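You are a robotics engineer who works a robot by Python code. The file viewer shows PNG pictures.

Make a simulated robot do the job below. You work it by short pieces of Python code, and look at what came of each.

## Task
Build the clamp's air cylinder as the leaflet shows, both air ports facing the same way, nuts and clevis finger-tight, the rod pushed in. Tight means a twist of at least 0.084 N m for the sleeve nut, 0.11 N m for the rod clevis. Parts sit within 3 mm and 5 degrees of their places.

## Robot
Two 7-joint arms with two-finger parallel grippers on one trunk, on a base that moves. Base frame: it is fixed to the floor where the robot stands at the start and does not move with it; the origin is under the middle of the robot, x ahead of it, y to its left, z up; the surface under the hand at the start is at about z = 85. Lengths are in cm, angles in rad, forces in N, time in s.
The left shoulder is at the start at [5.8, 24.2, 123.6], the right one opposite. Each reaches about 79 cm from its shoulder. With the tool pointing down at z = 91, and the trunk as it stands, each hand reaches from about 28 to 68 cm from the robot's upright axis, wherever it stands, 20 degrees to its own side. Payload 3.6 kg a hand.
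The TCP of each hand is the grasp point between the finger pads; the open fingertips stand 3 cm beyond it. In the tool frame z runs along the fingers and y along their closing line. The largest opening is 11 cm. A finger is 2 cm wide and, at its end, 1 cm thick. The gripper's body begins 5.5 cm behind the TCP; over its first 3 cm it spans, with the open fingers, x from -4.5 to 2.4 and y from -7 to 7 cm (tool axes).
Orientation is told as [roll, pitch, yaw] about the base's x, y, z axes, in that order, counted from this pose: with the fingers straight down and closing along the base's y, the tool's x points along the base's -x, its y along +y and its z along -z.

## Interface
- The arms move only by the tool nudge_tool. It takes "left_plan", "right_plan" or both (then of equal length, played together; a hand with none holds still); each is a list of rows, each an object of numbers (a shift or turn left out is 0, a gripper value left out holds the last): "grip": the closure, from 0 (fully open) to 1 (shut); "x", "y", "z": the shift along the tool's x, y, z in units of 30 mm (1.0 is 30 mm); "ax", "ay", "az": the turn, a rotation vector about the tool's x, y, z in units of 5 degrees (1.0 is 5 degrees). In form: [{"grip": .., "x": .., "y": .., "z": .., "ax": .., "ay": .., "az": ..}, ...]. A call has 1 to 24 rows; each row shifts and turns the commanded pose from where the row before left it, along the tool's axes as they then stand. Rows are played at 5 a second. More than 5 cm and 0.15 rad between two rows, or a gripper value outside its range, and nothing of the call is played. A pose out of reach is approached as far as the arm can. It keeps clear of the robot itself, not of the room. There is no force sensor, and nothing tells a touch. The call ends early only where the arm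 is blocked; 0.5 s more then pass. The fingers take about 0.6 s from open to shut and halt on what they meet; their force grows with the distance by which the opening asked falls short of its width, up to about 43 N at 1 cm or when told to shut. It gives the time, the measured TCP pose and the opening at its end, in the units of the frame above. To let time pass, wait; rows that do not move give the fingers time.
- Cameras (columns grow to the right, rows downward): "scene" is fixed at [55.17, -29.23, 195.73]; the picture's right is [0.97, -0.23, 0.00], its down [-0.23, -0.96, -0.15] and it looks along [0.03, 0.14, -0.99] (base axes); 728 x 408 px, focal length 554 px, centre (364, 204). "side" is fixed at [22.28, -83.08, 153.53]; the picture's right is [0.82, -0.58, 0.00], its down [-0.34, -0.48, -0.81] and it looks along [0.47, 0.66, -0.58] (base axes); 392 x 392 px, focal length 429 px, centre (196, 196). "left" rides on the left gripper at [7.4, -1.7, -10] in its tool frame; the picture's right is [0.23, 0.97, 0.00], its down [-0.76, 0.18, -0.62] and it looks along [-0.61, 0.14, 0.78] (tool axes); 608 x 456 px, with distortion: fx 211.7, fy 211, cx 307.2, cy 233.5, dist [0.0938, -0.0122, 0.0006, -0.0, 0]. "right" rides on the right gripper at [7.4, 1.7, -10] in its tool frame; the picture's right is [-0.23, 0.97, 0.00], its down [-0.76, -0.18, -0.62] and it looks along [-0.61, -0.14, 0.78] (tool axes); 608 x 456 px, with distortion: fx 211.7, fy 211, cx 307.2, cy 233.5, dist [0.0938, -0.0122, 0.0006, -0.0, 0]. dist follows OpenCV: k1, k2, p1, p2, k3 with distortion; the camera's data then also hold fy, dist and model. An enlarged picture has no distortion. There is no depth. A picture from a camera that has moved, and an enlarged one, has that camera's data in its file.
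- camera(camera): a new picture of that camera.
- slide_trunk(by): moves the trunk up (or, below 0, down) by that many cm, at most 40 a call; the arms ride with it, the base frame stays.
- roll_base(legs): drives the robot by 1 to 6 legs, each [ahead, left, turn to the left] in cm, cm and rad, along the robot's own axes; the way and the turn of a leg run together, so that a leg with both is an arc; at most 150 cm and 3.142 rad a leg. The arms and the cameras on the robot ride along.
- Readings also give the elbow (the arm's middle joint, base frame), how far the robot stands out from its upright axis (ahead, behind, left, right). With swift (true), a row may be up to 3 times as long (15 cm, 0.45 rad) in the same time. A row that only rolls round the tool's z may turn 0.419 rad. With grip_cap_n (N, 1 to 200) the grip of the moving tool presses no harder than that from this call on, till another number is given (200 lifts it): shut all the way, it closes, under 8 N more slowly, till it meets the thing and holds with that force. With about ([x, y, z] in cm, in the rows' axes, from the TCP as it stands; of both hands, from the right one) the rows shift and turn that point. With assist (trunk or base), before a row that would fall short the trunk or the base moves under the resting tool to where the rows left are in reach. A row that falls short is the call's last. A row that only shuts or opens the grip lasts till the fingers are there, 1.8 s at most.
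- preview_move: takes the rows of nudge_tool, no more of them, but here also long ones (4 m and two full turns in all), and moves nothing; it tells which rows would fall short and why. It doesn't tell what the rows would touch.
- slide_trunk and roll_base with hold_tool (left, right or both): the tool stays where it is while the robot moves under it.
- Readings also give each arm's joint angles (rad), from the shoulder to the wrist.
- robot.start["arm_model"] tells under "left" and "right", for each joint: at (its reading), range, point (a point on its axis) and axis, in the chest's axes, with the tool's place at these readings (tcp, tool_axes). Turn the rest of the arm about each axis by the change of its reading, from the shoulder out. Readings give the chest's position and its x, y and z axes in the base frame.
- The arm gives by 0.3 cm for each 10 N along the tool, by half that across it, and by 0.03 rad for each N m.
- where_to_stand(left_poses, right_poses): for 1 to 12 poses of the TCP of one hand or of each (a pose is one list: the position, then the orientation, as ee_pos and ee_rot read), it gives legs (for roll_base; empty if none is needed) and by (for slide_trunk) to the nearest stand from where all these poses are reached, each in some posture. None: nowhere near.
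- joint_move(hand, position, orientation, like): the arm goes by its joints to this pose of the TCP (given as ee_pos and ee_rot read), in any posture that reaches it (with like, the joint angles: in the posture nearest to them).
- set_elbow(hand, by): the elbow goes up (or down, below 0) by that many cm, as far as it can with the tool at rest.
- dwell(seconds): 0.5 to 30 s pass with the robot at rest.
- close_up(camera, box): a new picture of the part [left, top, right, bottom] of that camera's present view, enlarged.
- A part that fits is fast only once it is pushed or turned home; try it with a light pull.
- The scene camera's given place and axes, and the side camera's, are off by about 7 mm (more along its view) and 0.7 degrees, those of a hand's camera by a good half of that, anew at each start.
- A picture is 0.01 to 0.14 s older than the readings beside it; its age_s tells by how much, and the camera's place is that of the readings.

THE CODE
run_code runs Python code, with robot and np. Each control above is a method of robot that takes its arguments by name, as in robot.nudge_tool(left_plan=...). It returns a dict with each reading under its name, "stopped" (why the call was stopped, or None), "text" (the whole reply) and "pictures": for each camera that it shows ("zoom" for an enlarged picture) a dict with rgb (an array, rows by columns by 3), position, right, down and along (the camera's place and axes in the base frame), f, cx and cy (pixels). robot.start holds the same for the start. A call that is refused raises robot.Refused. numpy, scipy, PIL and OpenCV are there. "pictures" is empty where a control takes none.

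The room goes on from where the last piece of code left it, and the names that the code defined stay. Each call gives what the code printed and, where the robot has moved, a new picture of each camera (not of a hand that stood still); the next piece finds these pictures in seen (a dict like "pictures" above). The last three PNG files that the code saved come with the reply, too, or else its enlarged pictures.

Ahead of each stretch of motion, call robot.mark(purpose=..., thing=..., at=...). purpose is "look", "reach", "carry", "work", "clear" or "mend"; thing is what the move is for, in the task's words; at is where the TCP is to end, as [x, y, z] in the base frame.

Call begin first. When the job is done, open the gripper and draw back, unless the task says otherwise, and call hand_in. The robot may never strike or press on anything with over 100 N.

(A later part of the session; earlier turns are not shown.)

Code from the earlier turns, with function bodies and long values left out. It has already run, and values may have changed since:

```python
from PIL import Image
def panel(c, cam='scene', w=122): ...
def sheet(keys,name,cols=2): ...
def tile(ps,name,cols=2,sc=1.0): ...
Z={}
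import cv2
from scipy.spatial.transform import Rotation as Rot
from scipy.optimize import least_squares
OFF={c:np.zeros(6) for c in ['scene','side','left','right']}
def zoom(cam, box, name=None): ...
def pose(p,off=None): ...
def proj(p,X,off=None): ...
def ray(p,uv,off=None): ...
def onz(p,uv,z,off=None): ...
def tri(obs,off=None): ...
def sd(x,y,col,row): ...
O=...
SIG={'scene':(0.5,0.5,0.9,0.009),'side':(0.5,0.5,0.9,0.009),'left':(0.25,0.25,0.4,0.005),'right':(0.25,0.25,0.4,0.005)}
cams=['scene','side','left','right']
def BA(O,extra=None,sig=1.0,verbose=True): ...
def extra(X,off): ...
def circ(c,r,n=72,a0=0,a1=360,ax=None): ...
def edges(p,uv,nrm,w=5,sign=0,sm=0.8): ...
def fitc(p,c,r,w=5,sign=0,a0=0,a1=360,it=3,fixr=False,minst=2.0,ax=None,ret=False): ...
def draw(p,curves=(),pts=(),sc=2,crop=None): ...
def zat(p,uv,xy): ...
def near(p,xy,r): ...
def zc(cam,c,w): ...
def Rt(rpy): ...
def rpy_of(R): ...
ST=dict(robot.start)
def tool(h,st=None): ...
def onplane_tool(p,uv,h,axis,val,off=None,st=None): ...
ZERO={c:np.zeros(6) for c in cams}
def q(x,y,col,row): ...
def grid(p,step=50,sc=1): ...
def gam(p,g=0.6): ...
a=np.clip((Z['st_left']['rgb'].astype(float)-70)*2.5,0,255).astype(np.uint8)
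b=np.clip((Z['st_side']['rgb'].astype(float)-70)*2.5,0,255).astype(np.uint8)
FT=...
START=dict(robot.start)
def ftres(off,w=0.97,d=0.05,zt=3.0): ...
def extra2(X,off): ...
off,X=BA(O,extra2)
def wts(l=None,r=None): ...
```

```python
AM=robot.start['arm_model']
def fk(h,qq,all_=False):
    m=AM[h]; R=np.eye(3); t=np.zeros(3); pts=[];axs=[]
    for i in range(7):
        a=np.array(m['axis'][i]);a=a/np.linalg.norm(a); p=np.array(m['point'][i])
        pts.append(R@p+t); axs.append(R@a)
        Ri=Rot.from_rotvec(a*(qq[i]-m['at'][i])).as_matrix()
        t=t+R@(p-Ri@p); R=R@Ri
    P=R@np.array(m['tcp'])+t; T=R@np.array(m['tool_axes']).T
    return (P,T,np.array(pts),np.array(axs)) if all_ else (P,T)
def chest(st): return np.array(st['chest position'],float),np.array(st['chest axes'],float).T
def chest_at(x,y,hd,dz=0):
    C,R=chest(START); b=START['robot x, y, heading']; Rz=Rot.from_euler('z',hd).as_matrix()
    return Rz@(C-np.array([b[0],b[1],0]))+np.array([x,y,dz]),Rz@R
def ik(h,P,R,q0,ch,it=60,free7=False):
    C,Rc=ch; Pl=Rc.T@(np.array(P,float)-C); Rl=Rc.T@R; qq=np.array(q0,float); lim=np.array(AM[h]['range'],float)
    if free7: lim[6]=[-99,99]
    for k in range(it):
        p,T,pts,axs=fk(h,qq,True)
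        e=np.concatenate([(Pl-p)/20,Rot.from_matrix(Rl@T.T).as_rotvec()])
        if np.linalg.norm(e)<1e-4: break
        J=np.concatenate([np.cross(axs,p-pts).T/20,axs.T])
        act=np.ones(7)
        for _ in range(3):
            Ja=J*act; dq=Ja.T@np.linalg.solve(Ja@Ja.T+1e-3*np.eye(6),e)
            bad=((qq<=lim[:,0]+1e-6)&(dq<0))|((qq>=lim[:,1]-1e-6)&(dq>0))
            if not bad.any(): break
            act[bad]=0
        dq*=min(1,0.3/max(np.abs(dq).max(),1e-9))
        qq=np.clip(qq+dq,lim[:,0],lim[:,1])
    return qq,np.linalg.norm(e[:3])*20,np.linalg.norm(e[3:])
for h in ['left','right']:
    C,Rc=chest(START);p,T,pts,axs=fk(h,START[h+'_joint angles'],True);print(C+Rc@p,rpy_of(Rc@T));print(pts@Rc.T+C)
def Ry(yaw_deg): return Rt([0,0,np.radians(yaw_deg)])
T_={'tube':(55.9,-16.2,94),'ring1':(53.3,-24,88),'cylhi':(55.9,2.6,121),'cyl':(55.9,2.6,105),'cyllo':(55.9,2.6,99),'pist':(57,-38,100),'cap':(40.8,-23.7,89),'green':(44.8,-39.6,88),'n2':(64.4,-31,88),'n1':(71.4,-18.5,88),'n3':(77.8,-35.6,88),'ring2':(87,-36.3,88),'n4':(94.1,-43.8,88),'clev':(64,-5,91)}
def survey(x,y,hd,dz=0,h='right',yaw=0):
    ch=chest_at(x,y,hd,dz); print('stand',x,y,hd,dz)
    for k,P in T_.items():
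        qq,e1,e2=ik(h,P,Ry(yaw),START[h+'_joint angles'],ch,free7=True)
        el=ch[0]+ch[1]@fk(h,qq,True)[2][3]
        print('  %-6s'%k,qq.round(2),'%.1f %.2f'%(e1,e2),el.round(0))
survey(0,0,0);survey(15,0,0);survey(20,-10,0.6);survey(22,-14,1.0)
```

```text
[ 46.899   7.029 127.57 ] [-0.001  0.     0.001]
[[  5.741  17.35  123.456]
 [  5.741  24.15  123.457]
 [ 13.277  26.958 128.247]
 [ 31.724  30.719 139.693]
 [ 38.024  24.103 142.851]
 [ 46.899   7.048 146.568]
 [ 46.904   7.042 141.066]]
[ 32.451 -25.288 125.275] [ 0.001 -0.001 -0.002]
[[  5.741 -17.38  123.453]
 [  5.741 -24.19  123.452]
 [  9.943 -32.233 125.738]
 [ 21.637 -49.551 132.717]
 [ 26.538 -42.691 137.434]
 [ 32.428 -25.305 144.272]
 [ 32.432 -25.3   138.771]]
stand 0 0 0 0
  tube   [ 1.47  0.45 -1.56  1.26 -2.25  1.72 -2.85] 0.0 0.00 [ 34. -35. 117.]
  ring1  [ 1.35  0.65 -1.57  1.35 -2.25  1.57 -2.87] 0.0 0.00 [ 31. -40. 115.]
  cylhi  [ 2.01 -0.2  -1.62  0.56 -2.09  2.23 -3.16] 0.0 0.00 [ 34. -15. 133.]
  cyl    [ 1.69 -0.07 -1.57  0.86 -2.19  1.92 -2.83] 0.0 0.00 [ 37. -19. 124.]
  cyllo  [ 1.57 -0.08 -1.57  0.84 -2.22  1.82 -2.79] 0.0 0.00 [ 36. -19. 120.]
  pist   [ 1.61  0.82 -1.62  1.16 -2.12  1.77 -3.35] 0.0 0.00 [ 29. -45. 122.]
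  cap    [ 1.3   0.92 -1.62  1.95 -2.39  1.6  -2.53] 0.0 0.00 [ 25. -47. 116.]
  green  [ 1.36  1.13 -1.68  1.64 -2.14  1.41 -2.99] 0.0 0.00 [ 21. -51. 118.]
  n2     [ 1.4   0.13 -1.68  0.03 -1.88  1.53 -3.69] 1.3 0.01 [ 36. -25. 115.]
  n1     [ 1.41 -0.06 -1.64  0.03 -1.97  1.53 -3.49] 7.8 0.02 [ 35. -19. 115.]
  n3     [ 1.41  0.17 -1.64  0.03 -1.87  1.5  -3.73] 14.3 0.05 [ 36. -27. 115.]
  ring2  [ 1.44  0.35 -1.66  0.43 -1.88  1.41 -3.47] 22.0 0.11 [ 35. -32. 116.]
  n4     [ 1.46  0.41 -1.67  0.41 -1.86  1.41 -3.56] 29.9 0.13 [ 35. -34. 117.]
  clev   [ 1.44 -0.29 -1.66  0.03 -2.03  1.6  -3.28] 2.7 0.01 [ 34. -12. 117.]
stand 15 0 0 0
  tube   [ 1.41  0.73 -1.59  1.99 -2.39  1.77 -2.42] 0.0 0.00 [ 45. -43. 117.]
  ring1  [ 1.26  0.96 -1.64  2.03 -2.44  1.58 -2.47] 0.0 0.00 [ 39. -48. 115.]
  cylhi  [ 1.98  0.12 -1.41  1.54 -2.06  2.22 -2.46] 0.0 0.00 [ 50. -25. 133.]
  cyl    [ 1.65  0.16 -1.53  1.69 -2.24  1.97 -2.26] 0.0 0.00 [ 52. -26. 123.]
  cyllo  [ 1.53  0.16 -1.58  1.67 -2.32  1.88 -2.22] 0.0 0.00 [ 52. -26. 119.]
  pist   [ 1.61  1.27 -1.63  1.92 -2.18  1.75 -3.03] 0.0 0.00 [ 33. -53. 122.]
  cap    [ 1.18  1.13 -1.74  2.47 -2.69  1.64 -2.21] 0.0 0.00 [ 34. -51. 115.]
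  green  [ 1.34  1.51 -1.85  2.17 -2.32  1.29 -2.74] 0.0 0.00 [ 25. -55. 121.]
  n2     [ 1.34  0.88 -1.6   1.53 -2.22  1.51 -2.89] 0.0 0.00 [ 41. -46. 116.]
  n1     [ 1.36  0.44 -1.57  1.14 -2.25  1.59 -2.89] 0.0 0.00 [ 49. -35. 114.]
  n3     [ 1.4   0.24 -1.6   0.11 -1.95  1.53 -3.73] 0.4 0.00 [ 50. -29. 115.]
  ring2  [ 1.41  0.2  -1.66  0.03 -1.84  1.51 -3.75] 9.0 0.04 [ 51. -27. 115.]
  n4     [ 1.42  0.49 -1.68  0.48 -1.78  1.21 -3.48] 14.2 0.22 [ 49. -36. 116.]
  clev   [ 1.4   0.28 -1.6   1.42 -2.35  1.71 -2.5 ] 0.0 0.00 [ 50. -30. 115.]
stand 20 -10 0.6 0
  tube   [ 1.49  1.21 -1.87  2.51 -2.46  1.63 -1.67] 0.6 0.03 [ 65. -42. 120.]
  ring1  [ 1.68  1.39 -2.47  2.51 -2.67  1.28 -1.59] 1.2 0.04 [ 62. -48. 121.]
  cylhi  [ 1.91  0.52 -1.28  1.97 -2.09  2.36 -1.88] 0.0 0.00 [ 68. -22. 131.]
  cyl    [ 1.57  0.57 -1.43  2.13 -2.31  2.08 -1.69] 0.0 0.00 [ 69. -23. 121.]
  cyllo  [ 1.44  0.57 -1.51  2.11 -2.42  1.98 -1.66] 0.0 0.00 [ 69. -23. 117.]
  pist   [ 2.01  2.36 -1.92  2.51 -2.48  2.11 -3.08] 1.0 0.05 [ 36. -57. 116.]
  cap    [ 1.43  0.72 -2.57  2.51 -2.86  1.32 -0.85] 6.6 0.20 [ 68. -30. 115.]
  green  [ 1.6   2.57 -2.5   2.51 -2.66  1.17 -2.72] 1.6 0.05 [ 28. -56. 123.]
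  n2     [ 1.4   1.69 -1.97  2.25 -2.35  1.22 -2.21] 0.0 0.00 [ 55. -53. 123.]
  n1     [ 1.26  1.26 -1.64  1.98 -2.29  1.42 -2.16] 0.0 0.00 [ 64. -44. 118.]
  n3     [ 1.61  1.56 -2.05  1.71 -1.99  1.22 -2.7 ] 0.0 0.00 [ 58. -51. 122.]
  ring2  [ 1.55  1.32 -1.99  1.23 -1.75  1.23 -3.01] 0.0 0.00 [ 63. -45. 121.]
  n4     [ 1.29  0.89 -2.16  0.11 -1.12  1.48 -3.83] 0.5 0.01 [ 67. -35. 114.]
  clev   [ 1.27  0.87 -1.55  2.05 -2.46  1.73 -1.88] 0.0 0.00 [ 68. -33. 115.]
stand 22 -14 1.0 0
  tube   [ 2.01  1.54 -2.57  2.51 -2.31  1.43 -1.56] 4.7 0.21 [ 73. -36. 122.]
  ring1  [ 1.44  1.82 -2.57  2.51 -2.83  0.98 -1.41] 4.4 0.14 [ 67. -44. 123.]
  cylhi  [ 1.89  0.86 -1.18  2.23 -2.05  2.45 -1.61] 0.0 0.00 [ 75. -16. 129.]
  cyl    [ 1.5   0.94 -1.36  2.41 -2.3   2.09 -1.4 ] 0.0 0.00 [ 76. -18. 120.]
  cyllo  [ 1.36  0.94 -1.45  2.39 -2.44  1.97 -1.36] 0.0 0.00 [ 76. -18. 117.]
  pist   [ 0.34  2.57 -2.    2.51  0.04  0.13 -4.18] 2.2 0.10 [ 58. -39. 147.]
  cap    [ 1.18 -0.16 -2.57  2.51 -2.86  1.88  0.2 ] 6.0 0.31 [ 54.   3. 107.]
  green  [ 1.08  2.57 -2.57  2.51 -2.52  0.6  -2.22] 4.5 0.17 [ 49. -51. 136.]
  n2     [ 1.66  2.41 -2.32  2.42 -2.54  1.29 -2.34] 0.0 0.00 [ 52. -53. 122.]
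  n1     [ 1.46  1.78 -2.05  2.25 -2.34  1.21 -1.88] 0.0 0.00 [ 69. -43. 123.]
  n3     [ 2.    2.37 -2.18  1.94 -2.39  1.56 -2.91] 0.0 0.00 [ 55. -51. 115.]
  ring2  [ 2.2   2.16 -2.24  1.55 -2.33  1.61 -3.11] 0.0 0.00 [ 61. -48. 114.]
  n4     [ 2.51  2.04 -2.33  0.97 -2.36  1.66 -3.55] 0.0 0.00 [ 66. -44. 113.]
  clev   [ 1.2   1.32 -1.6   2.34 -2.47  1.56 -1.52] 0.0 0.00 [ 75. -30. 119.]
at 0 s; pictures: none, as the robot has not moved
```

```python
from scipy.spatial.transform import Slerp
CMD={h:tool(h,START) for h in ['left','right']}
GR={'left':0.0,'right':0.0}
LOG=[]
def upd(r):
    global ST,PICS
    ST={**ST,**{k:v for k,v in r.items() if k!='pictures'}}
    PICS={c:{**p,'cam':c} for c,p in r.get('pictures',{}).items()}
    LOG.append({k:v for k,v in r.items() if k!='pictures'})
def rep(h):
    P,R=tool(h); Pc,Rc=CMD[h]
    print(h,'t',ST['t'],'pos',P,'rpy',np.degrees(ST[h+'_ee_rot']).round(2),'w',ST[h+'_gripper_width'],'| meas-cmd',(P-Pc).round(2),np.degrees(Rot.from_matrix(R@Rc.T).as_rotvec()).round(2),'\n    q',np.array(ST[h+'_joint angles']).round(2),'elb',ST[h+'_elbow'],'stopped',ST['stopped'])
def dense(P0,R0_,wps,blend=3.0):
    pts=[np.array(P0,float)]+[np.array(w,float) for w in wps]
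    out=[pts[0]]
    for i in range(1,len(pts)-1):
        a,b,c=pts[i-1],pts[i],pts[i+1]; la,lc=np.linalg.norm(b-a),np.linalg.norm(c-b)
        bl=blend[i-1] if hasattr(blend,'__len__') else blend
        ra=min(bl,la*(0.5 if i>1 else 0.95)); rc=min(bl,lc*(0.5 if i<len(pts)-2 else 0.95))
        s_=b+(a-b)/max(la,1e-9)*ra; e=b+(c-b)/max(lc,1e-9)*rc
        for t in np.linspace(0,1,12): out.append((1-t)**2*s_+2*t*(1-t)*b+t*t*e)
    out.append(pts[-1]); out=np.array(out)
    L=np.concatenate([[0],np.cumsum(np.linalg.norm(np.diff(out,axis=0),axis=1)+1e-9)])
    return out,L
def prof(n,acc=0.25):
    t=(np.arange(n*20)+.5)/(n*20); v=np.minimum(1,np.minimum(t/acc,(1-t)/acc)); s_=np.cumsum(v)/v.sum()
    return s_[19::20]
def plan(h,wps,R1=None,width=None,v=4.0,blend=3.0,n=None,rspan=(0,1),gspan=(0,1),rv=None):
    P0,Rs=CMD[h]; out,L=dense(P0,Rs,wps,blend)
    if rv is None: rv=Rot.from_matrix((Rs if R1 is None else R1)@Rs.T).as_rotvec()
    rv=np.array(rv,float); ang=np.linalg.norm(rv)
    if n is None: n=int(max(2,np.ceil(L[-1]/v/0.75),np.ceil(ang/0.145/0.75/(rspan[1]-rspan[0]))))
    poses=[]
    for s_ in prof(n):
        P=np.array([np.interp(s_*L[-1],L,out[:,k]) for k in range(3)])
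        u=np.clip((s_-rspan[0])/(rspan[1]-rspan[0]),0,1); g=None
        if width is not None:
            ug=np.clip((s_-gspan[0])/(gspan[1]-gspan[0]),0,1); g=GR[h]+(1-width/11-GR[h])*ug
        poses.append((P,Rot.from_rotvec(rv*u).as_matrix()@Rs,g))
    return poses
def rows_of(h,poses):
    P,R=CMD[h]; rows=[]
    for Pn,Rn,g in poses:
        d=R.T@(Pn-P)/3; a=np.degrees(Rot.from_matrix(R.T@Rn).as_rotvec())/5
        row={k:float(v) for k,v in zip(['x','y','z','ax','ay','az'],list(d)+list(a)) if abs(v)>1e-7}
        if g is not None: row['grip']=float(np.clip(g,0,1))
        if not row: row={'x':0.0}
        rows.append(row); P,R=Pn,Rn
    return rows
def play(left=None,right=None,quiet=False,**kw):
    pl={h:list(p) for h,p in (('left',left),('right',right)) if p}
    n=max(len(p) for p in pl.values())
    for h in pl: pl[h]+= [pl[h][-1]]*(n-len(pl[h]))
    for i in range(0,n,24):
        args={h+'_plan':rows_of(h,p[i:i+24]) for h,p in pl.items()}
        r=robot.nudge_tool(**args,**kw); upd(r)
        for h,p in pl.items():
            e=p[i:i+24][-1]; CMD[h]=(e[0].copy(),e[1].copy())
            gs=[x[2] for x in p[i:i+24] if x[2] is not None]
            if gs: GR[h]=gs[-1]
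        if r['stopped']:
            print('STOPPED',r['text']); break
    if not quiet:
        for h in pl: rep(h)
    return r
def preview(h,poses):
    print(robot.preview_move(**{h+'_plan':rows_of(h,poses[:24])})['text'])
def simq(h,poses,ch=None,q0=None):
    ch=ch or chest(ST); qq=np.array(ST[h+'_joint angles'] if q0 is None else q0)
    for P,R,g in poses:
        qq,e1,e2=ik(h,P,R,qq,ch)
    return qq.round(2),round(e1,2),round(e2,3),(ch[0]+ch[1]@fk(h,qq,True)[2][3]).round(1)
CYL=np.array([55.93,2.63])
print('left wall',onz(Z['st_scene'],(100,108),0),onz(Z['st_scene'],(190,88),0))
def obs_pose(az,dist,zc_,tilt):
    a=np.radians(az); u=np.array([np.cos(a),np.sin(a),0]); Cc=np.array([*CYL,0])+dist*u+[0,0,zc_]
    R=Rot.from_euler('z',a+np.pi+np.radians(-8)).as_matrix()@Rt([0,-np.radians(tilt),0])
    return Cc-R@np.array([7.4,-1.7,-10]),R
for az in (100,110):
    P,R=obs_pose(az,28,109,42); print(P,np.degrees(rpy_of(R)))
    sv=CMD['left']; CMD['left']=(sv[0]+[12,0,0],sv[1]); ps=plan('left',[P],R); print(len(ps),simq('left',ps,chest_at(12,0,0))); CMD['left']=sv
    p={'cam':'left','position':P+R@np.array([7.4,-1.7,-10]),'right':R@[0.225,0.974,0],'down':R@[-0.762,0.177,-0.623],'along':R@[-0.607,0.14,0.782],'f':211.7,'cx':307,'cy':233}
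    print(proj(p,[[*CYL,z] for z in (89,98,102,106,112)]))
```

```text
left wall [-22.472  55.377   0.   ] [10.77  55.615  0.   ]
[ 53.192  18.081 106.52 ] [ -0. -42. -88.]
16 (array([ 0.97,  1.03, -0.8 ,  2.06,  2.22, -1.51, -0.25]), np.float64(0.0), np.float64(0.0), array([ 32.4,  50. , 113.5]))
[[319.726 132.706]
 [310.603 191.003]
 [306.223 218.986]
 [301.623 248.382]
 [294.269 295.367]]
[ 50.551  17.371 106.52 ] [  0. -42. -78.]
14 (array([ 0.98,  1.16, -0.87,  2.26,  2.03, -1.28, -0.06]), np.float64(0.0), np.float64(0.0), array([ 30. ,  51.9, 115.5]))
[[319.726 132.706]
 [310.603 191.003]
 [306.223 218.986]
 [301.623 248.382]
 [294.269 295.367]]
at 0 s; pictures: none, as the robot has not moved
```

```python
robot.mark(purpose='reach',thing='barrel',at=[45.5,-30.3,125.4])
r=robot.roll_base(legs=[[13,-5,0]]); upd(r); print(r['text'])
for h in CMD: CMD[h]=tool(h)
```

```text
t: 2.3
left_ee_pos: [60.02, 1.85, 127.75]
left_ee_rot: [0.0, 0.0, -0.002]
left_gripper_width: 11.01
left_joint angles: [2.243, 0.302, -1.656, 1.367, 2.861, -2.196, 1.866]
left_elbow: [44.97, 25.3, 139.59]
right_ee_pos: [45.56, -30.27, 125.34]
right_ee_rot: [-0.001, -0.001, -0.003]
right_gripper_width: 11.0
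right_joint angles: [2.173, 1.035, -1.375, 2.147, -1.969, 2.494, -2.876]
right_elbow: [34.51, -54.71, 132.83]
trunk travel left (down, up): [-35.1, 41.2]
robot x, y, heading: [13.12, -5.28, -0.005]
stands out: [52.5, 29.7, 37.3, 56.2]
chest position: [16.93, -5.12, 123.71]
chest axes: [[0.9944, -0.0016, -0.1054], [0.0016, 1.0, 0.0002], [0.1054, -0.0004, 0.9944]]
at 2 s; pictures: scene, right, left, side
```

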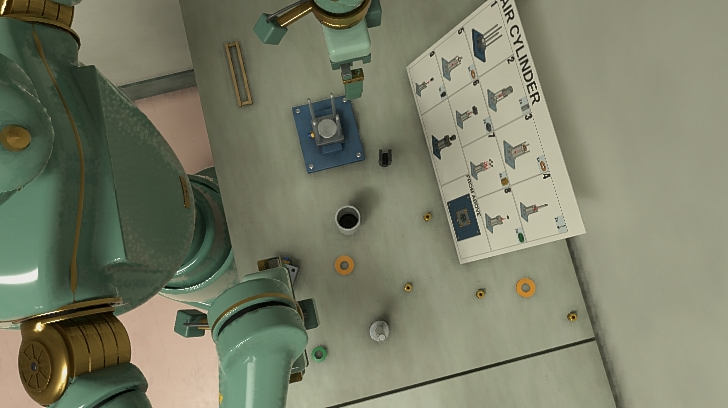

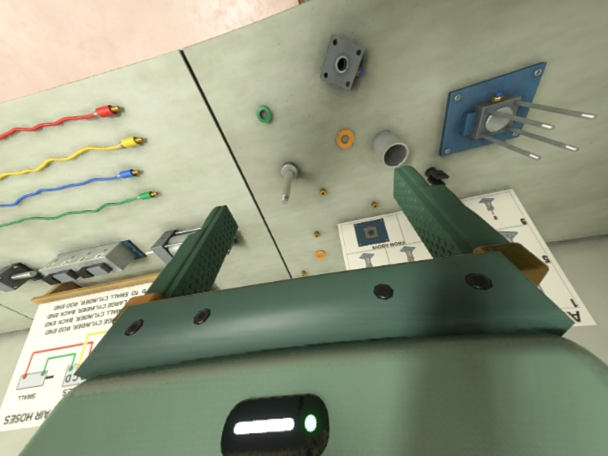

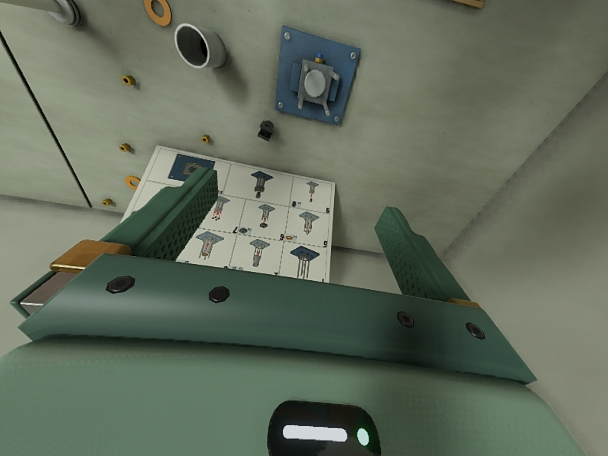

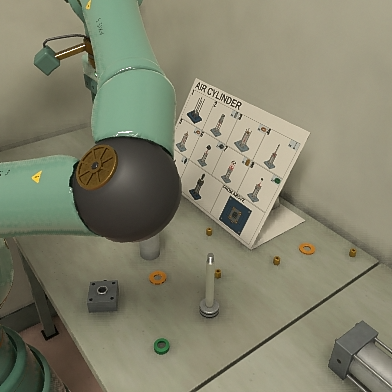

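```python
STOP={k:0 for k in Z}; NS=1
def zw(cam,Xw,w,key=None):
    p=PICS[cam] if cam in PICS else {**robot.camera(camera=cam)['pictures'][cam],'cam':cam}
    PICS[cam]=p
    z=zc(cam,proj(p,np.array(Xw,float)),w); z['stop']=len(LOG); z['st']=dict(ST)
    if key: Z[key]=z
    return z
for h in ['left','right']:
    P,R=tool(h);p=PICS[h]
    print(h,(p['position']-P)@R,p['right']@R,p['down']@R,p['along']@R)
zw('left',[*CYL,90],140,'l1_base');zw('left',[55,-20,90],110,'l1_tube');zw('left',[72,-30,86],150,'l1_n')
zw('right',[*CYL,93],170,'r1_base');zw('right',[43,-30,87],150,'r1_cap');zw('right',[59,-25,90],170,'r1_tube')
def ov(k,sc=1): return draw(Z[k],pts=list(X.values()),sc=sc)
tile([Z[k] for k in ['l1_base','l1_tube','l1_n']],'a.png',2)
tile([Z[k] for k in ['r1_base','r1_cap','r1_tube']],'b.png',2)
for k in ['l1_base','l1_tube','l1_n','r1_base','r1_cap','r1_tube']:
    print(k,{n:proj(Z[k],x).round(0).tolist() for n,x in X.items() if 0<proj(Z[k],x)[0]<608 and 0<proj(Z[k],x)[1]<456})
```

```text
Traceback (most recent call last):
  File "code16", line 10, in <module>
    P,R=tool(h);p=PICS[h]
                  ~~~~^^^
KeyError: 'left'
at 2 s; pictures: none, as the robot has not moved
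```

```python
def cam(c):
    PICS[c]={**robot.camera(camera=c)['pictures'][c],'cam':c}; return PICS[c]
for h in ['left','right']:
    P,R=tool(h);p=cam(h)
    print(h,(p['position']-P)@R,p['right']@R,p['down']@R,p['along']@R)
zw('left',[*CYL,90],140,'l1_base');zw('left',[55,-20,90],110,'l1_tube');zw('left',[72,-30,86],150,'l1_n')
zw('right',[*CYL,93],170,'r1_base');zw('right',[43,-30,87],150,'r1_cap');zw('right',[59,-25,90],170,'r1_tube')
tile([Z[k] for k in ['l1_base','l1_tube','l1_n']],'a.png',2)
tile([Z[k] for k in ['r1_base','r1_cap','r1_tube']],'b.png',2)
def pred(keys):
  for k in keys:
    print(k,{n:proj(Z[k],x).round(1).tolist() for n,x in X.items() if 0<proj(Z[k],x)[0]<608 and 0<proj(Z[k],x)[1]<456})
pred(['l1_base','l1_tube','l1_n','r1_base','r1_cap','r1_tube'])
```

```text
left [ 7.336 -1.775 -9.88 ] [ 0.226  0.974 -0.001] [-0.762  0.177 -0.623] [-0.607  0.142  0.782]
right [  7.345   1.518 -10.069] [-0.226  0.974  0.   ] [-0.763 -0.177 -0.622] [-0.606 -0.141  0.783]
l1_base {'scrA': [463.6, 108.1], 'scrB': [397.7, 360.8], 'scrC': [155.7, 304.1], 'scrD': [186.8, 31.9], 'rodA': [396.8, 192.5], 'rodB': [361.5, 340.5], 'rodC': [237.8, 312.2], 'rodD': [263.1, 158.1], 'spig': [303.6, 217.6]}
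l1_tube {'tube': [395.3, 246.7], 'ring1': [223.9, 63.8], 'n2': [35.1, 444.4]}
l1_n {'n1': [512.9, 267.2], 'n2': [228.7, 55.7], 'n3': [204.3, 313.2], 'ring2': [243.2, 448.0]}
r1_base {'scrA': [383.6, 60.7], 'scrB': [324.8, 260.4], 'scrC': [105.0, 312.5], 'scrD': [130.1, 128.8], 'rodA': [564.9, 217.4], 'rodB': [515.9, 323.3], 'rodC': [400.4, 349.1], 'rodD': [438.9, 247.0], 'spig': [270.2, 211.4]}
r1_cap {'ring1': [455.6, 405.4], 'boss': [438.8, 119.2], 'h1': [503.1, 77.4], 'h2': [462.1, 192.5], 'h3': [374.3, 158.2], 'h4': [409.9, 38.6], 'green': [124.2, 309.5]}
r1_tube {'tube': [479.4, 159.6], 'ring1': [301.9, 98.9], 'green': [10.1, 14.4], 'prod': [80.9, 323.0], 'n1': [410.9, 341.6], 'n2': [222.6, 293.3], 'n3': [199.7, 448.9]}
at 2 s; pictures: a.png, b.png
```

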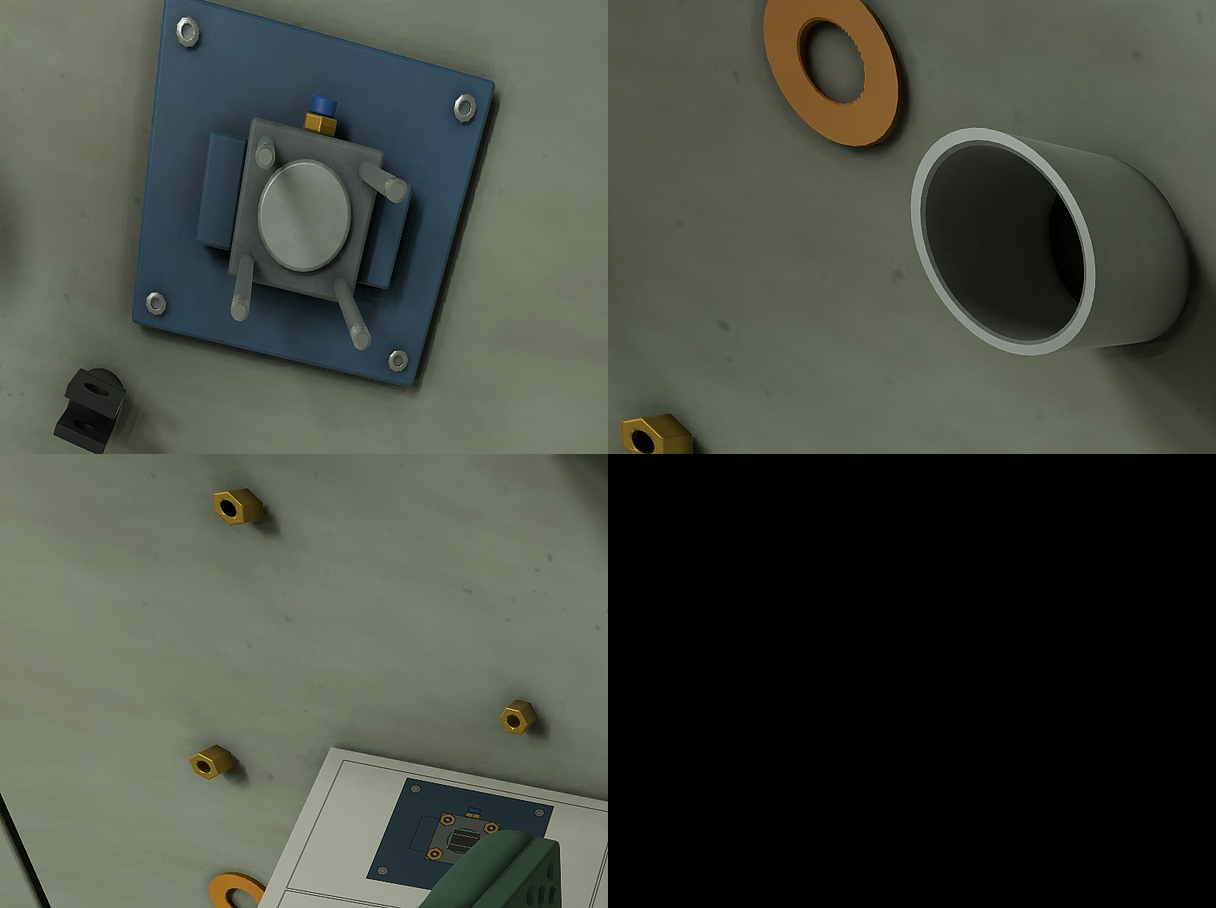

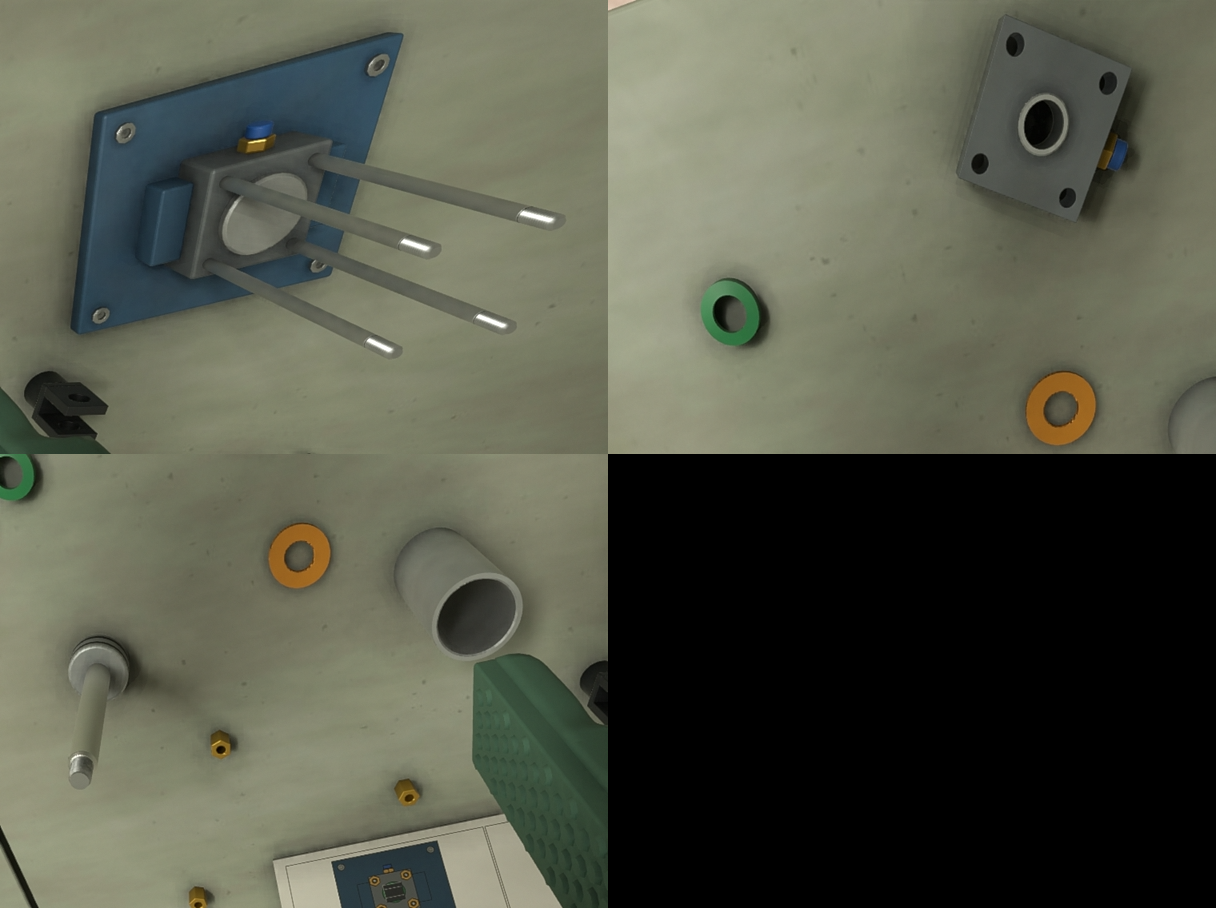

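```python
for h in ['left','right']:
    print(h,Z['st_'+h]['position'],PICS[h]['position'],PICS[h]['position']-Z['st_'+h]['position'])
    print(np.degrees(Rot.from_matrix(pose(PICS[h],ZERO)[1]@pose(Z['st_'+h],ZERO)[1].T).as_rotvec()))
    print(np.array(ST[h+'_joint angles']), np.array(START[h+'_joint angles']))
print(seen['right']['position'],seen['left']['position'])
r=robot.camera(camera='right'); print(r['text'])
```

```text
left [ 39.64   5.25 137.58] [ 52.68   0.09 137.63] [13.04 -5.16  0.05]
[ 0.005  0.085 -0.172]
[ 2.243  0.302 -1.656  1.367  2.861 -2.196  1.866] [ 2.243  0.304 -1.656  1.368  2.861 -2.196  1.866]
right [ 25.08 -23.51 135.41] [ 38.21 -28.72 135.4 ] [13.13 -5.21 -0.01]
[-0.106  0.042 -0.09 ]
[ 2.173  1.035 -1.375  2.147 -1.969  2.494 -2.876] [ 2.173  1.035 -1.375  2.145 -1.969  2.494 -2.876]
[ 38.21 -28.72 135.4 ] [ 52.68   0.09 137.63]
taken
at 2 s; pictures: none, as the robot has not moved
```

```python
def pose(p,off=None):
    off=OFF if off is None else off
    o=off[p['cam']]+off.get((p['cam'],p.get('stop',0)),0)
    if '_R' not in p:
        R=np.array([p['right'],p['down'],p['along']],float).T
        U,_,Vt=np.linalg.svd(R); p['_R']=U@Vt
    R=p['_R']
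    return np.array(p['position'],float)+R@o[:3], R@cv2.Rodrigues(np.array(o[3:],float))[0]
def add(pk,d,col=0,row=0,sc=1.0):
    H,W=Z[pk]['rgb'].shape[:2]
    for k,uv in d.items():
        O.setdefault(k,[]); O[k]=[o for o in O[k] if o[0]!=pk]+[(pk,(uv[0]/sc-W*col,uv[1]/sc-H*row))]
add('l1_base',{'scrA':(465,107),'scrB':(398,360),'scrC':(156,303),'scrD':(188,31),'rodA':(397,190),'rodB':(361,340),'rodC':(238,311),'rodD':(265,154),'spig':(305,215)})
c,r_,_,_=fitc(Z['l1_tube'],X['tube'],2.32,6); add('l1_tube',{'tube':proj(Z['l1_tube'],c)}); print(c,r_)
c,r_,_,_=fitc(Z['r1_tube'],X['tube'],2.32,5); add('r1_tube',{'tube':proj(Z['r1_tube'],c)}); print(c,r_)
for pk in ['r1_tube','r1_cap']:
    c,r_,_,_=fitc(Z[pk],X['ring1'],1.85,6); add(pk,{'ring1':proj(Z[pk],c)}); print(c,r_)
add('l1_tube',{'n2':(643,441)},1,0)
add('l1_n',{'n2':(228,508),'n1':(513,721),'n3':(203,766)},0,1)
add('r1_base',{'scrA':(378,64),'scrB':(318,265),'scrC':(100,316),'scrD':(125,132),'rodA':(559,221),'rodB':(510,326),'rodC':(396,352),'rodD':(434,250),'spig':(265,214)})
add('r1_cap',{'boss':(1043.5,125),'h1':(1108,83),'h2':(1067.5,197),'h3':(980,163),'h4':(1015,44),'green':(730,313)},1,0)
add('r1_tube',{'prod':(80,779),'n2':(221,750),'n1':(409,798)},0,1)
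def BA(O,extra=None,sig=1.0,verbose=True,show=None):
    keys=[k for k in O if len(O[k])>1]
    X0=np.array([tri([(Z[a],uv) for a,uv in O[k]])[0] for k in keys])
    stops=sorted({(Z[a]['cam'],Z[a].get('stop',0)) for k in keys for a,_ in O[k] if Z[a]['cam'] in('left','right')})
    ks=cams+stops; n=6*len(ks)
    byp={}
    for i,k in enumerate(keys):
        for a,uv in O[k]: byp.setdefault(a,[]).append((i,uv))
    byp={a:(np.array([i for i,_ in v]),np.array([uv for _,uv in v],float)) for a,v in byp.items()}
    x0=np.concatenate([np.concatenate([OFF.get(c,np.zeros(6)) for c in ks]),X0.ravel()])
    def res(x):
        off={c:x[6*i:6*i+6] for i,c in enumerate(ks)}
        XX=x[n:].reshape(-1,3); X=dict(zip(keys,XX))
        r=[((proj(Z[a],XX[i],off)-uv)/sig).ravel() for a,(i,uv) in byp.items()]
        for c in cams:
            s=SIG[c]; r.append(off[c]/np.array([s[0],s[1],s[2],s[3],s[3],s[3]]))
        for c in stops: r.append(off[c]/np.array([.05,.05,.05,.0012,.0012,.0012]))
        if extra: r.append(extra(X,off))
        return np.concatenate(r)
    S=least_squares(res,x0,loss='soft_l1',f_scale=2.0,x_scale='jac',max_nfev=30)
    off={c:S.x[6*i:6*i+6] for i,c in enumerate(ks)}
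    X=dict(zip(keys,S.x[n:].reshape(-1,3)))
    if verbose:
        for c in ks: print(c,off[c][:3],np.degrees(off[c][3:]))
        for k in (show or keys): print(k,X[k],np.array([np.linalg.norm(proj(Z[a],X[k],off)-uv) for a,uv in O[k]]).round(1))
    return off,X
def ftres(off,w=0.97,d=0.05,zt=3.0):
    r=[]; o={c:off[c] for c in cams}
    for pk,h,s_,uvs in FT:
        p=Z[pk]; pose(p); Cn=np.array(p['position']); R=p['_R']@CAMR[h].T; P=Cn-R@CAMP[h]
        for x,uv in zip((w,-w),uvs): r+=list(proj(p,P+R@np.array([x,s_*(5.5+d),zt]),o)-uv)
    return np.array(r)
def orth(M):
    U,_,Vt=np.linalg.svd(M); return U@Vt
CAMR={'right':orth(np.array([[-0.226,0.974,0],[-0.7622,-0.177,-0.6226],[-0.6065,-0.141,0.7825]]).T),'left':orth(np.array([[0.226,0.974,0],[-0.7622,0.177,-0.6226],[-0.6065,0.141,0.7825]]).T)}
CAMP={'right':np.array([7.37,1.71,-10.0]),'left':np.array([7.37,-1.71,-10.0])}
off,X=BA(O,extra2); OFF.update(off); print(ftres(off))
```

```text
[ 55.871 -16.143  93.815] 2.3214878834957884
[ 55.954 -16.195  93.815] 2.160834752108625
[ 53.454 -24.233  85.205] 1.8515085616024622
[ 53.437 -24.23   85.205] 1.8487068312760122
scene [-0.074 -0.092  0.764] [ 0.221  0.445 -0.142]
side [-0.362  0.29  -0.381] [ 0.72  -0.054 -0.031]
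left [ 0.284 -0.029  0.455] [ 0.028 -0.123  0.129]
right [0.034 0.008 0.381] [-0.216 -0.422  0.089]
('left', 0) [ 0.019 -0.007 -0.006] [0.002 0.002 0.021]
('left', 1) [ 0.016 -0.008  0.001] [ 0.007  0.004 -0.011]
('right', 0) [-0.01   0.043  0.032] [-0.093 -0.074 -0.02 ]
('right', 1) [-0.015 -0.008 -0.017] [0.054 0.032 0.023]
scrA [50.957  8.39  86.424] [0.4 0.  0.6 0.7 0.2 0.8]
scrB [60.744  8.55  86.424] [0.5 0.8 0.7 0.6 0.3 1.9]
scrC [60.954 -3.223 86.422] [0.2 0.6 0.3 0.2 1.2]
scrD [51.159 -3.386 86.419] [0.7 0.2 0.3 0.9 0.6 1. ]
rodA [ 53.866   4.608 102.307] [0.2 0.8 0.3 0.9 0.6 0.5]
rodB [ 57.95    4.679 102.287] [0.7 1.6 0.8 0.3 1.2 0.4]
rodC [ 58.044   0.554 102.304] [0.8 0.1 0.5 0.5 0.2]
rodD [ 53.928   0.496 102.296] [1.  0.5 1.1 1.3 0.4]
spig [55.93   2.586 89.651] [0.7 0.2 0.7 1.2 0.5]
tube [ 55.89  -16.151  93.915] [0.9 1.  1.  1.5 1.4 2.4]
ring1 [ 53.25  -24.046  85.329] [0.3 0.5 0.5 0.5 0.7 0.5]
boss [ 40.777 -23.644  88.865] [0.3 0.4 1.3 0.7]
h1 [ 40.061 -20.846  88.458] [0.4 0.9 0.7 0.3]
h2 [ 43.566 -22.949  88.461] [0.2 0.2 0.8 0.2]
h3 [ 41.466 -26.463  88.457] [0.4 0.5 0.8 0.3]
h4 [ 37.962 -24.367  88.457] [0.3 0.2 0.3 0.1]
green [ 44.73  -39.562  85.824] [0.3 0.7 1.2 0.4]
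prod [ 56.992 -37.822 100.318] [0.2 0.3 0.5]
n1 [ 71.353 -18.56   86.584] [0.8 0.4 0.5 0.1]
n2 [ 64.349 -31.121  86.579] [0.8 0.2 1.1 0.9 0.4 0.3]
n3 [ 77.699 -35.565  86.586] [0.3 0.2 0.5]
n4 [ 93.981 -43.796  86.582] [0.3 0.3]
ring2 [ 86.891 -36.353  85.322] [0.7 0.7]
[ 1.005 -0.884  0.391 -0.98   0.555 -3.086  0.895  1.518  0.213  2.543 -0.564 -1.536 -2.011  0.266 -0.468  0.107]
at 2 s; pictures: none, as the robot has not moved
```

```python
CYL=np.array([55.945,2.585]); YAW=1.0
CMD['right']=(np.array([45.55,-30.42,125.39]),Ry(-0.1)); CMD['left']=(np.array([60.0,1.88,127.63]),Ry(-0.1))
Pobs,Robs=obs_pose(103,28,109,42)
pl=plan('left',[Pobs+[0,0,8],Pobs],Robs,n=16,blend=8)
pr=plan('right',[[55.89,-16.15,108],[55.89,-16.15,99.5]],Ry(YAW),width=7.5,n=16,blend=7)
print(simq('left',pl),simq('right',pr))
print(robot.preview_move(left_plan=rows_of('left',pl),right_plan=rows_of('right',pr))['text'])
robot.mark(purpose='reach',thing='barrel',at=[55.89,-16.15,99.5])
r=play(left=pl,right=pr)
```

```text
(array([ 0.97,  1.28, -0.87,  2.12,  2.31, -1.35, -0.42]), np.float64(0.0), np.float64(0.0), array([ 28.6,  48.3, 117.8])) (array([ 1.52,  0.56, -1.54,  1.9 , -2.33,  1.9 , -2.43]), np.float64(0.0), np.float64(0.0), array([ 46.4, -43.5, 119.2]))
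every row is in reach
left t 6.1 pos [ 52.5   17.82 106.53] rpy [ -0.46 -41.94 -84.74] w 11.01 | meas-cmd [ 0.1  -0.05  0.01] [ 0.03  0.34 -0.05] 
    q [ 1.02  1.28 -0.93  2.12  2.31 -1.33 -0.43] elb [28.9, 48.41, 118.38] stopped None
right t 6.1 pos [ 55.96 -16.17  99.42] rpy [-0.06  0.06  1.03] w 7.55 | meas-cmd [ 0.07 -0.02 -0.08] [-0.06  0.06  0.03] 
    q [ 1.55  0.56 -1.58  1.9  -2.29  1.86 -2.41] elb [46.26, -43.38, 120.14] stopped None
at 6 s; pictures: scene, right, left, side
```

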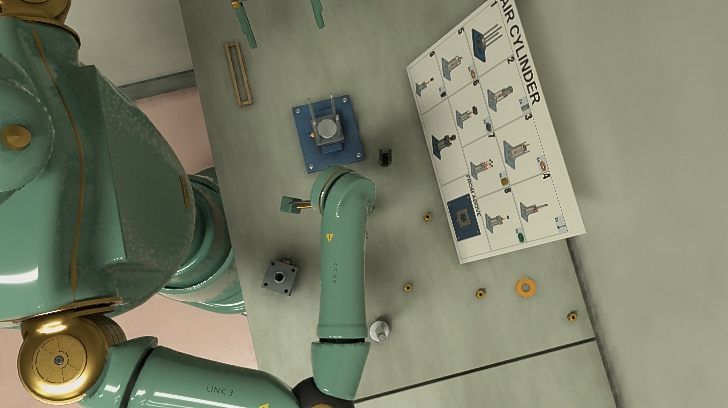

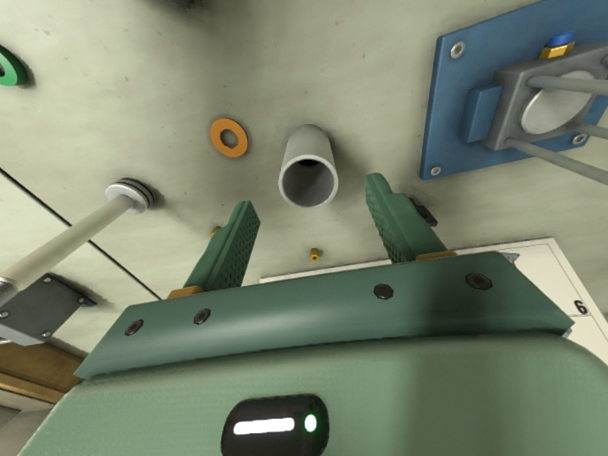

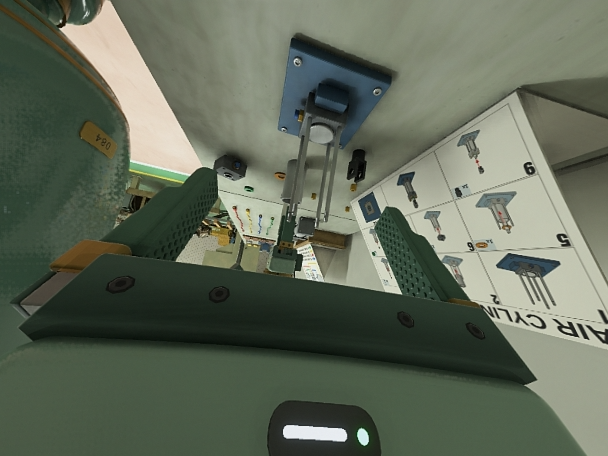

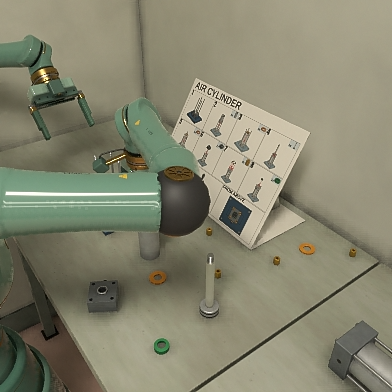

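```python
def flip(p): return Image.fromarray(p['rgb'][::-1,::-1])
cam('left');cam('right')
zw('right',X['tube'],110,'r2_tube');zw('right',[*CYL,88],200,'r2_base');zw('right',X['ring1'],100,'r2_ring')
zw('left',[*CYL,87.5],160,'l2_base');zw('left',[*CYL,100],101,'l2_top')
tile([Z[k] for k in ['r2_tube','r2_base','l2_base','l2_top']],'a.png',2,1.25)
pred(['r2_tube','r2_base','l2_base','l2_top'])
print(fitc(Z['r2_tube'],X['tube'],2.32,6),fitc(Z['r2_ring'],X['ring1'],1.85,6,a0=-160,a1=20))
def toolcam(h,p=None):
    p=p or PICS[h]; pose(p); R=p['_R']@CAMR[h].T; return np.array(p['position'])-R@CAMP[h],R
for h in ['left','right']:
    P,R=toolcam(h); print(h,P-CMD[h][0],np.degrees(Rot.from_matrix(R@CMD[h][1].T).as_rotvec()))
```

```text
r2_tube {'tube': [301.6, 229.6]}
r2_base {'scrB': [511.9, 347.1], 'scrC': [122.2, 427.8], 'scrD': [170.3, 74.7], 'spig': [451.6, 246.4]}
l2_base {'scrA': [214.2, 11.0], 'scrB': [508.5, 117.2], 'scrC': [371.6, 311.3], 'scrD': [162.7, 249.6], 'spig': [296.9, 269.0], 'ring1': [151.0, 425.0]}
l2_top {'rodA': [215.4, 283.4], 'rodB': [405.5, 323.2], 'rodC': [352.4, 357.9], 'rodD': [185.2, 322.8], 'tube': [201.2, 204.5], 'ring1': [144.0, 57.5], 'prod': [129.1, 438.8], 'n1': [570.3, 140.5], 'n2': [334.5, 189.1], 'n3': [535.9, 266.0]}
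(array([ 55.991, -16.222,  93.915]), np.float64(2.32393162751994), np.float64(0.049822139656334155), 88) (array([ 53.303, -24.122,  85.329]), np.float64(1.8462614575883567), np.float64(0.008577463766551505), 90)
left [0.181 0.017 0.053] [0.019 0.278 0.01 ]
right [-0.028 -0.03   0.04 ] [-0.134 -0.128  0.036]
at 6 s; pictures: a.png
```

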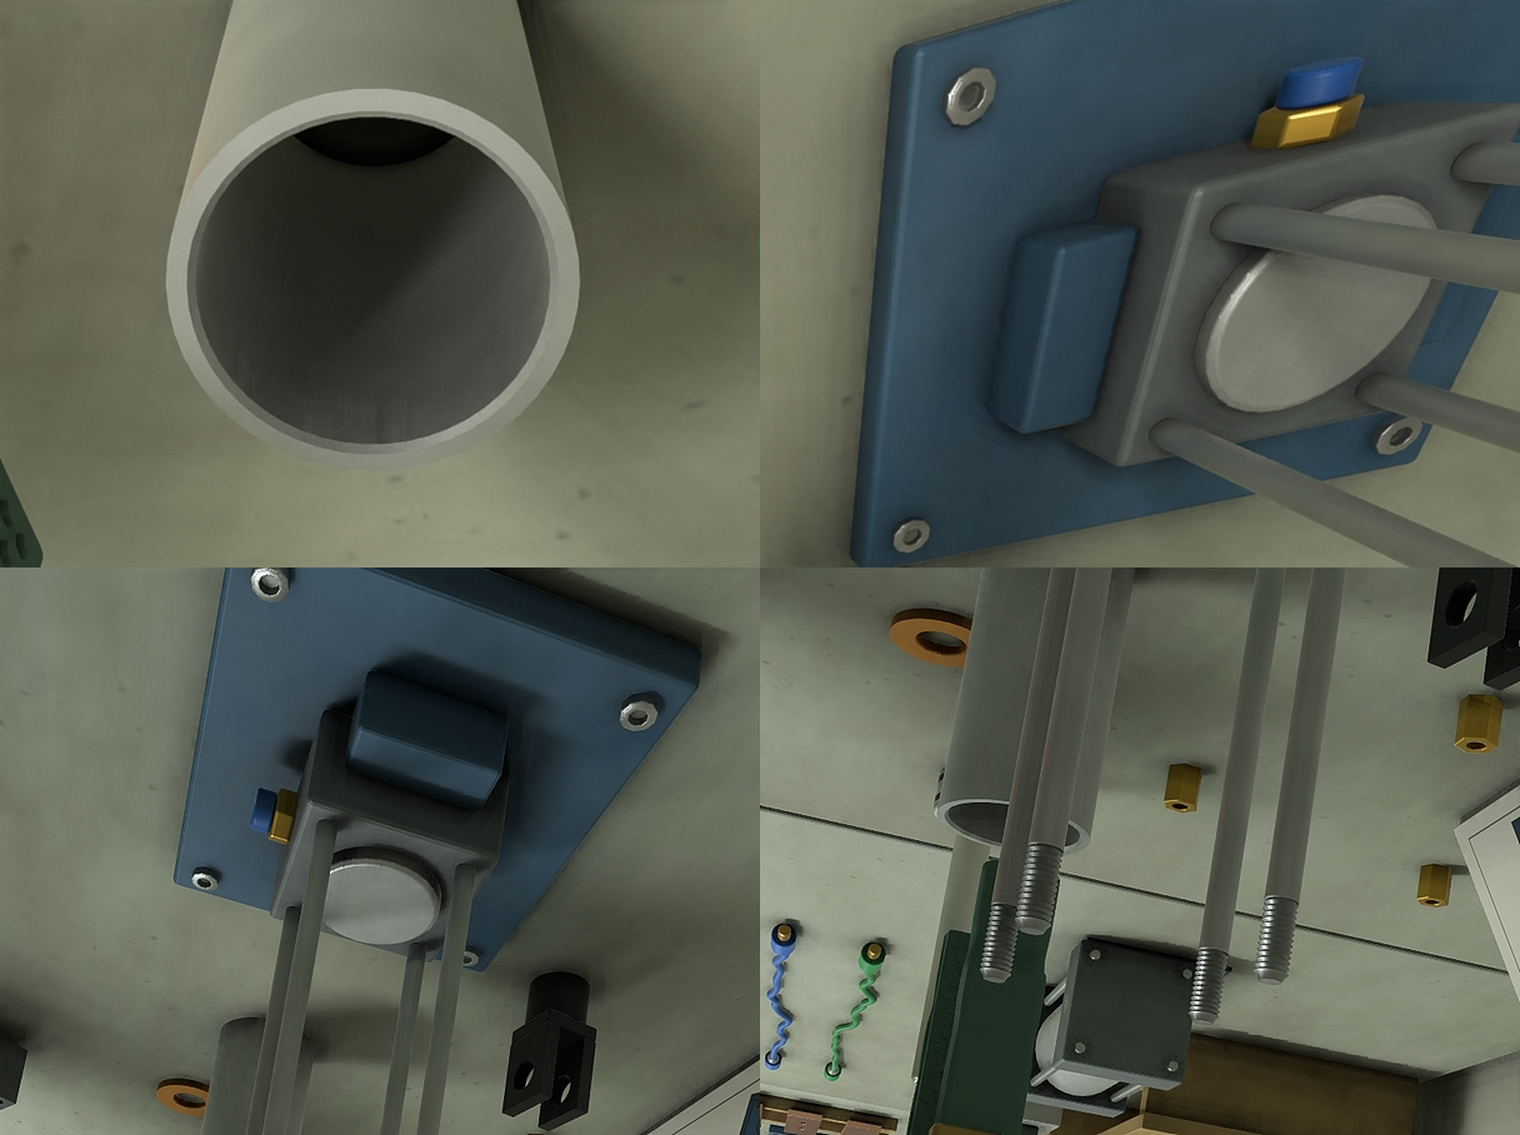

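```python
c,r_,_,_=fitc(Z['r2_tube'],X['tube'],2.32,6); add('r2_tube',{'tube':proj(Z['r2_tube'],c)})
c,r_,_,_=fitc(Z['r2_ring'],X['ring1'],1.85,6,a0=-160,a1=20); add('r2_ring',{'ring1':proj(Z['r2_ring'],c)})
add('r2_base',{'scrD':(971,97),'scrC':(911,536),'scrB':(1398,437)},1,0,1.25)
add('l2_base',{'scrA':(269,585),'scrB':(638,717),'scrD':(204,883)},0,1,1.25)
add('l2_top',{'rodA':(1030,929),'rodB':(1270,979),'rodC':(1203,1020),'rodD':(994,977),'n1':(1476,745),'n2':(1181,806),'n3':(1432,901)},1,1,1.25)
off,X=BA(O,extra2); OFF.update(off); print(ftres(off))
```

```text
scene [-0.097 -0.088  0.764] [ 0.232  0.47  -0.14 ]
side [-0.357  0.292 -0.364] [ 0.755 -0.048 -0.023]
left [ 0.29  -0.039  0.47 ] [-0.001 -0.161  0.133]
right [ 0.035 -0.011  0.365] [-0.286 -0.407  0.126]
('left', 0) [ 0.009  0.013 -0.01 ] [-0.009  0.007  0.016]
('left', 1) [ 0.012  0.007 -0.015] [ 0.007  0.02  -0.031]
('left', 2) [-0.005 -0.038  0.031] [ 0.008 -0.034  0.023]
('right', 0) [-0.01   0.049  0.034] [-0.094 -0.077 -0.019]
('right', 1) [-0.019  0.003 -0.025] [0.061 0.033 0.023]
('right', 2) [ 0.037 -0.031 -0.007] [-0.     0.018  0.006]
scrA [50.991  8.372 86.505] [0.4 0.1 0.8 0.7 0.2 0.8 0.3]
scrB [60.774  8.536 86.504] [0.5 0.9 0.7 0.8 0.5 1.9 0.1 0.3]
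scrC [60.968 -3.232 86.501] [0.2 0.5 0.4 0.2 1.3 0.8]
scrD [51.191 -3.396 86.504] [0.6 0.2 0.4 0.9 0.7 1.  0.1 0.6]
rodA [ 53.88    4.588 102.383] [0.5 1.  0.1 0.9 0.6 0.4 0.7]
rodB [ 57.974   4.664 102.363] [0.6 1.7 1.1 0.5 1.  0.7 0.7]
rodC [ 58.062   0.545 102.372] [0.8 0.1 0.4 0.4 0.2 0.2]
rodD [ 53.952   0.486 102.367] [1.  0.6 0.9 1.4 0.2 0.2]
spig [55.954  2.571 89.737] [0.8 0.2 0.7 1.1 0.5]
tube [ 55.924 -16.152  93.988] [0.8 0.8 1.2 1.8 1.1 2.7 0.6]
ring1 [ 53.278 -24.034  85.39 ] [0.3 0.5 0.5 0.4 0.8 0.6 0.2]
boss [ 40.81  -23.633  88.92 ] [0.3 0.4 1.3 0.6]
h1 [ 40.095 -20.836  88.513] [0.4 0.9 0.7 0.3]
h2 [ 43.598 -22.938  88.516] [0.2 0.2 0.8 0.3]
h3 [ 41.499 -26.451  88.512] [0.3 0.5 0.7 0.3]
h4 [ 37.997 -24.355  88.512] [0.2 0.3 0.2 0.1]
green [ 44.761 -39.543  85.873] [0.4 0.7 1.2 0.4]
prod [ 57.01  -37.81  100.361] [0.2 0.4 0.5]
n1 [ 71.378 -18.553  86.645] [1.  0.4 0.3 0.1 0.3]
n2 [ 64.374 -31.112  86.642] [0.8 0.1 0.9 1.  0.4 0.3 0.5]
n3 [ 77.711 -35.554  86.647] [0.4 0.2 0.6 0.4]
n4 [ 93.989 -43.782  86.644] [0.3 0.3]
ring2 [ 86.904 -36.341  85.383] [0.7 0.7]
[ 0.923 -0.148  0.375 -0.642 -1.08  -2.623 -0.618  1.544 -0.13   2.454 -0.7   -1.448 -0.568  0.161  0.808  0.182]
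at 6 s; pictures: none, as the robot has not moved
```

```python
def gr(ps,width,h='right'):
    P,R=(ps[-1][0],ps[-1][1]) if ps else CMD[h]
    return list(ps)+[(P,R,1-width/11)]
def hold(ps,n=1,h='right'):
    P,R=(ps[-1][0],ps[-1][1]) if ps else CMD[h]
    return list(ps)+[(P,R,None)]*n
robot.mark(purpose='reach',thing='barrel',at=[55.93,-16.15,94.3])
ps=plan('right',[[55.93,-16.15,94.3]],width=6.0,n=4)
r=play(right=gr(hold(ps),0),grip_cap_n=30)
zw('right',X['tube'],130,'r3_tube')
c=fitc(Z['r3_tube'],X['tube'],2.32,6,a0=120,a1=240);print(c)
print(toolcam('right')[0])
draw(Z['r3_tube'],[circ(X['tube'],2.32,200)]).save('a.png')
```

```text
right t 9.3 pos [ 55.79 -16.09  94.33] rpy [ 0.11 -0.17  1.09] w 0.0 | meas-cmd [-0.14  0.06  0.03] [ 0.12 -0.17  0.09] 
    q [ 1.44  0.55 -1.61  1.86 -2.37  1.78 -2.39] elb [46.19, -43.24, 116.69] stopped None
(array([ 53.37 , -15.654,  93.988]), np.float64(-0.13464293807317063), np.float64(0.0), 0)
[ 55.78  -16.089  94.399]
at 9 s; pictures: scene, right, side, a.png
```

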